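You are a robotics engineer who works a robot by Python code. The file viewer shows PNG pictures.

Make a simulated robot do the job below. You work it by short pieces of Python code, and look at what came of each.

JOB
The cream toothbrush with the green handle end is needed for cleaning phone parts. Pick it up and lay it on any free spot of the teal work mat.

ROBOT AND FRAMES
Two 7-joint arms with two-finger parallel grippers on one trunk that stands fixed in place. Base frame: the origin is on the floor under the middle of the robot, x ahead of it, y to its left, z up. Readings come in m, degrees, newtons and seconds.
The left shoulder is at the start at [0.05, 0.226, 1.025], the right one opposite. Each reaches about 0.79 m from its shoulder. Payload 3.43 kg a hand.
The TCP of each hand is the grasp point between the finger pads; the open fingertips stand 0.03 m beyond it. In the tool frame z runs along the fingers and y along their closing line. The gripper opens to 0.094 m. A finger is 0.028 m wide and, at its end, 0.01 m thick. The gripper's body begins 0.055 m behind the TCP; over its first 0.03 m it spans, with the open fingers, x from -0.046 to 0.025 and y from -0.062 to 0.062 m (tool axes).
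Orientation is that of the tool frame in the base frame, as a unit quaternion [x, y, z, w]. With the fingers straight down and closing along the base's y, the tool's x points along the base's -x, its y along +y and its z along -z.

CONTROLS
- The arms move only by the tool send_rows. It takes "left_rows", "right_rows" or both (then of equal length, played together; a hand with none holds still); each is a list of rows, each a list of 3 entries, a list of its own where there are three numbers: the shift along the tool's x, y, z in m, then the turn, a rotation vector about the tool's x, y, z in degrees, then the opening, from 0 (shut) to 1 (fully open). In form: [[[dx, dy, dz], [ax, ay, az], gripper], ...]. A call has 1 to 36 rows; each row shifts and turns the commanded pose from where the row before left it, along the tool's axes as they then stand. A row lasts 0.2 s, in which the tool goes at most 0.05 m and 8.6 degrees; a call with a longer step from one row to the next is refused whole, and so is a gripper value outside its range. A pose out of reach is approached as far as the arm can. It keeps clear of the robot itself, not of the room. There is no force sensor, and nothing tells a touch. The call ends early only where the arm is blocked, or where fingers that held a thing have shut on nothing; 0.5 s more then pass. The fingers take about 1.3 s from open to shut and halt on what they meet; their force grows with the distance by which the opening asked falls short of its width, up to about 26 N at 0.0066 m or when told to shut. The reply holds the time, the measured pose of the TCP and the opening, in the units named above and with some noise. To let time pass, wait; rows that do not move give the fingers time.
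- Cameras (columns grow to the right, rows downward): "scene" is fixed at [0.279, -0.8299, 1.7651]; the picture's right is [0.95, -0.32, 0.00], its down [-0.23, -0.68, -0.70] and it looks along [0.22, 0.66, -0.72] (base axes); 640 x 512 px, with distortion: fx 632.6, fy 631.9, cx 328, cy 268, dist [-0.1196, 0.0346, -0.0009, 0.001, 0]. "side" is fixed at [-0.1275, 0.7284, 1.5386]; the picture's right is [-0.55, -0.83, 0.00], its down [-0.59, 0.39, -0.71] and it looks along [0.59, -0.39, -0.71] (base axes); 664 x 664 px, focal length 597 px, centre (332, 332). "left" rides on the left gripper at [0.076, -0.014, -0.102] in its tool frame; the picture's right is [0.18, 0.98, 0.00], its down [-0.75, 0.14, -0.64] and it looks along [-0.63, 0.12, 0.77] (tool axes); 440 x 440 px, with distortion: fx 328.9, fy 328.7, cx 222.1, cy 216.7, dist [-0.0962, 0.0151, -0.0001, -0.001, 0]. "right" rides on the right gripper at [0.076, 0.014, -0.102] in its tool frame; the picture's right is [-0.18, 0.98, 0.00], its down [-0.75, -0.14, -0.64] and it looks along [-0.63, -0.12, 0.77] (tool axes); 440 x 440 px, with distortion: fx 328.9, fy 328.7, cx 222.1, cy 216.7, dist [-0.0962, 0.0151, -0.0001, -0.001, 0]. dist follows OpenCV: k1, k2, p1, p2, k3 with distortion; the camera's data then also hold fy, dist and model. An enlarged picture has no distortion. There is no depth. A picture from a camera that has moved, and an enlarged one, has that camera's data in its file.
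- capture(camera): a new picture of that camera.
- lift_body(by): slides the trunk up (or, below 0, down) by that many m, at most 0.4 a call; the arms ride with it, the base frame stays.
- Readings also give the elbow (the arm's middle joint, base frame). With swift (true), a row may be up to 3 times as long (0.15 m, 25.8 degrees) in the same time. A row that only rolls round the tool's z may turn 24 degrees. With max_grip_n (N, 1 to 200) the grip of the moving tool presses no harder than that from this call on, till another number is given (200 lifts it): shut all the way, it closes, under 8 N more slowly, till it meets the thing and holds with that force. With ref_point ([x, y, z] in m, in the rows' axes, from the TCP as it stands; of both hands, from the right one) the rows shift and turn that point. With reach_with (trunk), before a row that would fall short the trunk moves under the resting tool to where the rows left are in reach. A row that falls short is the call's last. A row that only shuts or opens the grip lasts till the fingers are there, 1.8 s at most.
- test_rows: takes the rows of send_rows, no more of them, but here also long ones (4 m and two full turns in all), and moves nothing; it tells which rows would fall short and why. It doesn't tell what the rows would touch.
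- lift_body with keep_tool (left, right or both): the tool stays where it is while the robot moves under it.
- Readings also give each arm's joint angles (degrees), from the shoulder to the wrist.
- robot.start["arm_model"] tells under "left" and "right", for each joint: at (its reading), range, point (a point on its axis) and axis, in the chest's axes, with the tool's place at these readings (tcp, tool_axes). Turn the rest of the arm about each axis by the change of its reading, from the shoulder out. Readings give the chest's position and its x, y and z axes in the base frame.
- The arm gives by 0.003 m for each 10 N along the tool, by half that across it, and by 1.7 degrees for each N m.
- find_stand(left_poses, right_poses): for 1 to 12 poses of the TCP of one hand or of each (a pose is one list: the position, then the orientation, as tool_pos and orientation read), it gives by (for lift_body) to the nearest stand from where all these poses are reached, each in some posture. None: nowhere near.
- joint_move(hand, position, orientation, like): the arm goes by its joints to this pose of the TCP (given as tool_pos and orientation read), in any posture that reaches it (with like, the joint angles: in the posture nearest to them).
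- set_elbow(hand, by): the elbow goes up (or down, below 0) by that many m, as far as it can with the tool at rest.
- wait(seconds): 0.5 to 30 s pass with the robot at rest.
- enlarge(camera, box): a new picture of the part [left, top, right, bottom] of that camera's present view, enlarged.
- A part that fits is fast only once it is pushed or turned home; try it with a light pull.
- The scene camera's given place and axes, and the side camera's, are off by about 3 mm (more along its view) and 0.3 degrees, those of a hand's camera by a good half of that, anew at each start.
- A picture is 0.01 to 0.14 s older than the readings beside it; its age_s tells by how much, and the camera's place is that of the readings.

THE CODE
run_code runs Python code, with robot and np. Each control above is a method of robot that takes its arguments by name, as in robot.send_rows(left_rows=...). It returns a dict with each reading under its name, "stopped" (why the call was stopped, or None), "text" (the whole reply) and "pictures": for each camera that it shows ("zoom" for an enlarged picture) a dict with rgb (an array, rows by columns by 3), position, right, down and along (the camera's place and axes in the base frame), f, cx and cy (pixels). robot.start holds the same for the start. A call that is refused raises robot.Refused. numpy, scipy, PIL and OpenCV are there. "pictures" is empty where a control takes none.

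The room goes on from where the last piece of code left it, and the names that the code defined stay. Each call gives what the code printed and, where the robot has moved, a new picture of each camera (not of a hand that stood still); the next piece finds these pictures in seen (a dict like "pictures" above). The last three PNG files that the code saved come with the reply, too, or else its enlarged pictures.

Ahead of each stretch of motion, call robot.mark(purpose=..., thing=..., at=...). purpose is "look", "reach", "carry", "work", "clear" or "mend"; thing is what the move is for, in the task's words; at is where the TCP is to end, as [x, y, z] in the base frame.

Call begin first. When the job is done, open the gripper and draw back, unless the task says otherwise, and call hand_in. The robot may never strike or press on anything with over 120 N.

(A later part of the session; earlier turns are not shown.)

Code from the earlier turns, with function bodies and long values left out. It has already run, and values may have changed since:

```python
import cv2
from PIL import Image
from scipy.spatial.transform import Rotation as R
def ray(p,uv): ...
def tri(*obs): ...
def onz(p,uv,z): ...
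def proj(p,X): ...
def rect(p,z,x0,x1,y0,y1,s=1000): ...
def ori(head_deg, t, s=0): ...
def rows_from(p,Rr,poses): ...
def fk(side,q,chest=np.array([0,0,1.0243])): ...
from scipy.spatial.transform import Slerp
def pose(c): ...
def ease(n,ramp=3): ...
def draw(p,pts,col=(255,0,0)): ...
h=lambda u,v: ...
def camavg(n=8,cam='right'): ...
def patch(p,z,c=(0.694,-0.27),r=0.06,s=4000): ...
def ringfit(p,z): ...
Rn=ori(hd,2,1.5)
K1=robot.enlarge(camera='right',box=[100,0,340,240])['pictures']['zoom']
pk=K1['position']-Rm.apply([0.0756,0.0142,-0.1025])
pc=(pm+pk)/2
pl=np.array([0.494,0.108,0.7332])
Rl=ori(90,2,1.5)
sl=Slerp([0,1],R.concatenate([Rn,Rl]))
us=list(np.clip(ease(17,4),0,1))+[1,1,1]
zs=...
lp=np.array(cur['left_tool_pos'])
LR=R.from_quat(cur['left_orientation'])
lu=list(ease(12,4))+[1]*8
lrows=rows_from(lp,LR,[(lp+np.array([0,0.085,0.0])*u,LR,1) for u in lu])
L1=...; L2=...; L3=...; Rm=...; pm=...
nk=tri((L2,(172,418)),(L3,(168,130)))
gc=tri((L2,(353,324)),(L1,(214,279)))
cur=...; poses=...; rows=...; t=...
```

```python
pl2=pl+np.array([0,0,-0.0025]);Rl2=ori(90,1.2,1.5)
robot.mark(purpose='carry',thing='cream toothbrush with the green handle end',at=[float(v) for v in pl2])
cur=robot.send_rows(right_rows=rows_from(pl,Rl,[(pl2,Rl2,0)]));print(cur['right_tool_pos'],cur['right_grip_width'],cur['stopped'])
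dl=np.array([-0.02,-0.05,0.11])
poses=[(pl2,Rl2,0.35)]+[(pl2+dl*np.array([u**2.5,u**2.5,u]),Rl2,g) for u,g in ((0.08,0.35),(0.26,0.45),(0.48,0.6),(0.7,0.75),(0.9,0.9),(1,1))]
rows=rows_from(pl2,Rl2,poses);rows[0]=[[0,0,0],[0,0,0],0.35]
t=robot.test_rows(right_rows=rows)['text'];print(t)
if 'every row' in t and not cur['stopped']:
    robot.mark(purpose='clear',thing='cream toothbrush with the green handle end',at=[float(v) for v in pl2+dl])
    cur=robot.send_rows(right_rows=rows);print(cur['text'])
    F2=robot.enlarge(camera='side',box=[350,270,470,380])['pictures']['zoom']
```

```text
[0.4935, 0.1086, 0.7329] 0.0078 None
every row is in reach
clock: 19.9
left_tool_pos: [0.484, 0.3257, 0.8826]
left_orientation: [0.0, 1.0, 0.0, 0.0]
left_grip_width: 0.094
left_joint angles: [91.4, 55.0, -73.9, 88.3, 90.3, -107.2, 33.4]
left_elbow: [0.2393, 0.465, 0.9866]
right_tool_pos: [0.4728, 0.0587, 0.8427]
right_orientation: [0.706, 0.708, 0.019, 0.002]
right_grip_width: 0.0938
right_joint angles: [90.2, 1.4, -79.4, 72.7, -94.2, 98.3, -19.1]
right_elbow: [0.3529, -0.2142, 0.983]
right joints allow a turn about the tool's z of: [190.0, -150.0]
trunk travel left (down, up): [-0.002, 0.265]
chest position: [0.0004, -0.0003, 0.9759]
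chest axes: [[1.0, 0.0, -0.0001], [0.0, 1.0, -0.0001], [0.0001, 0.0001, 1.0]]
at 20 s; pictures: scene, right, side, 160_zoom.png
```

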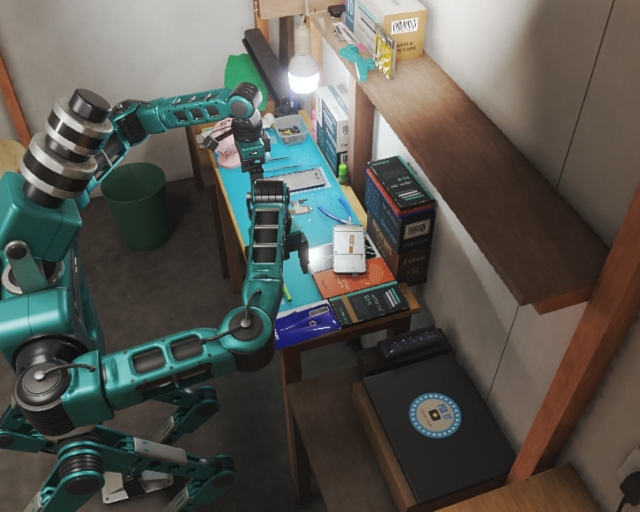

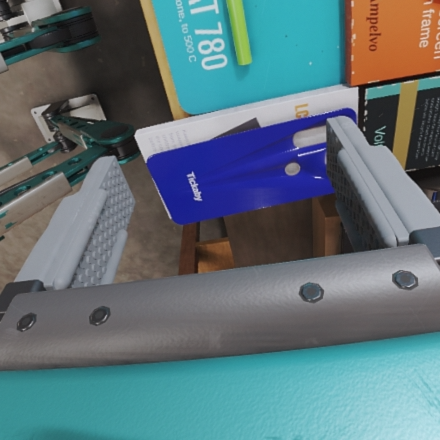

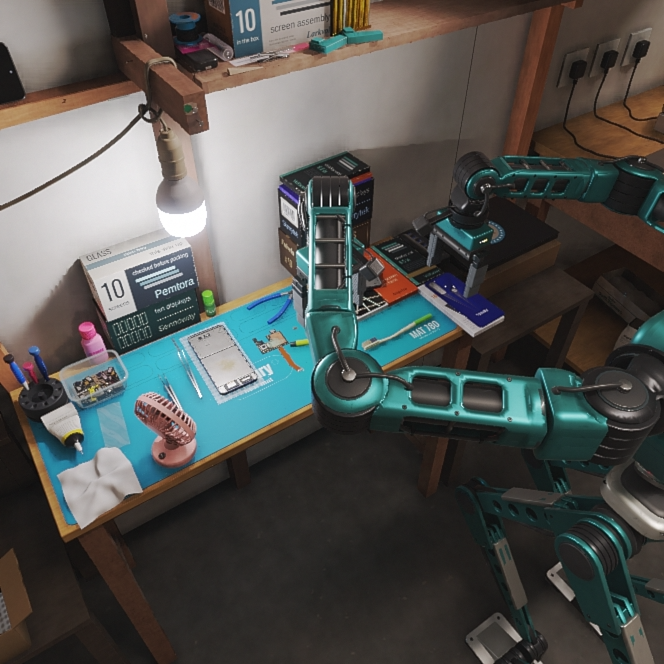

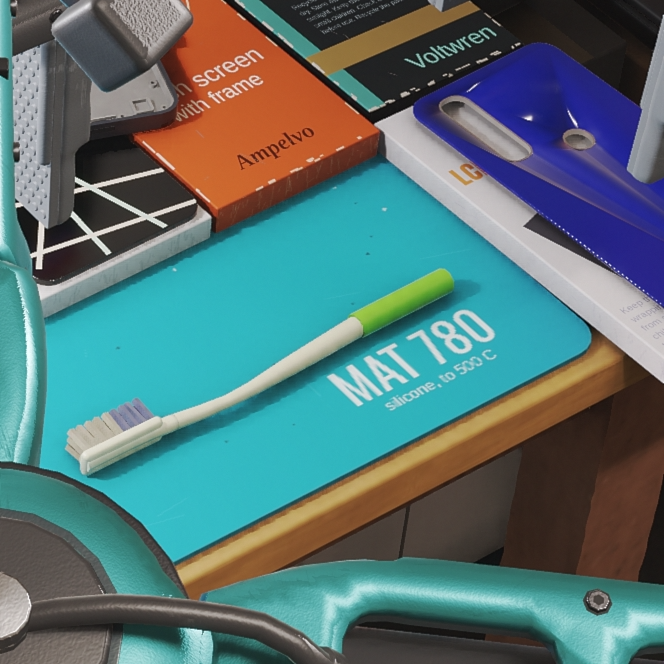

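Request:
hand_in()

```text
Handed in.
```

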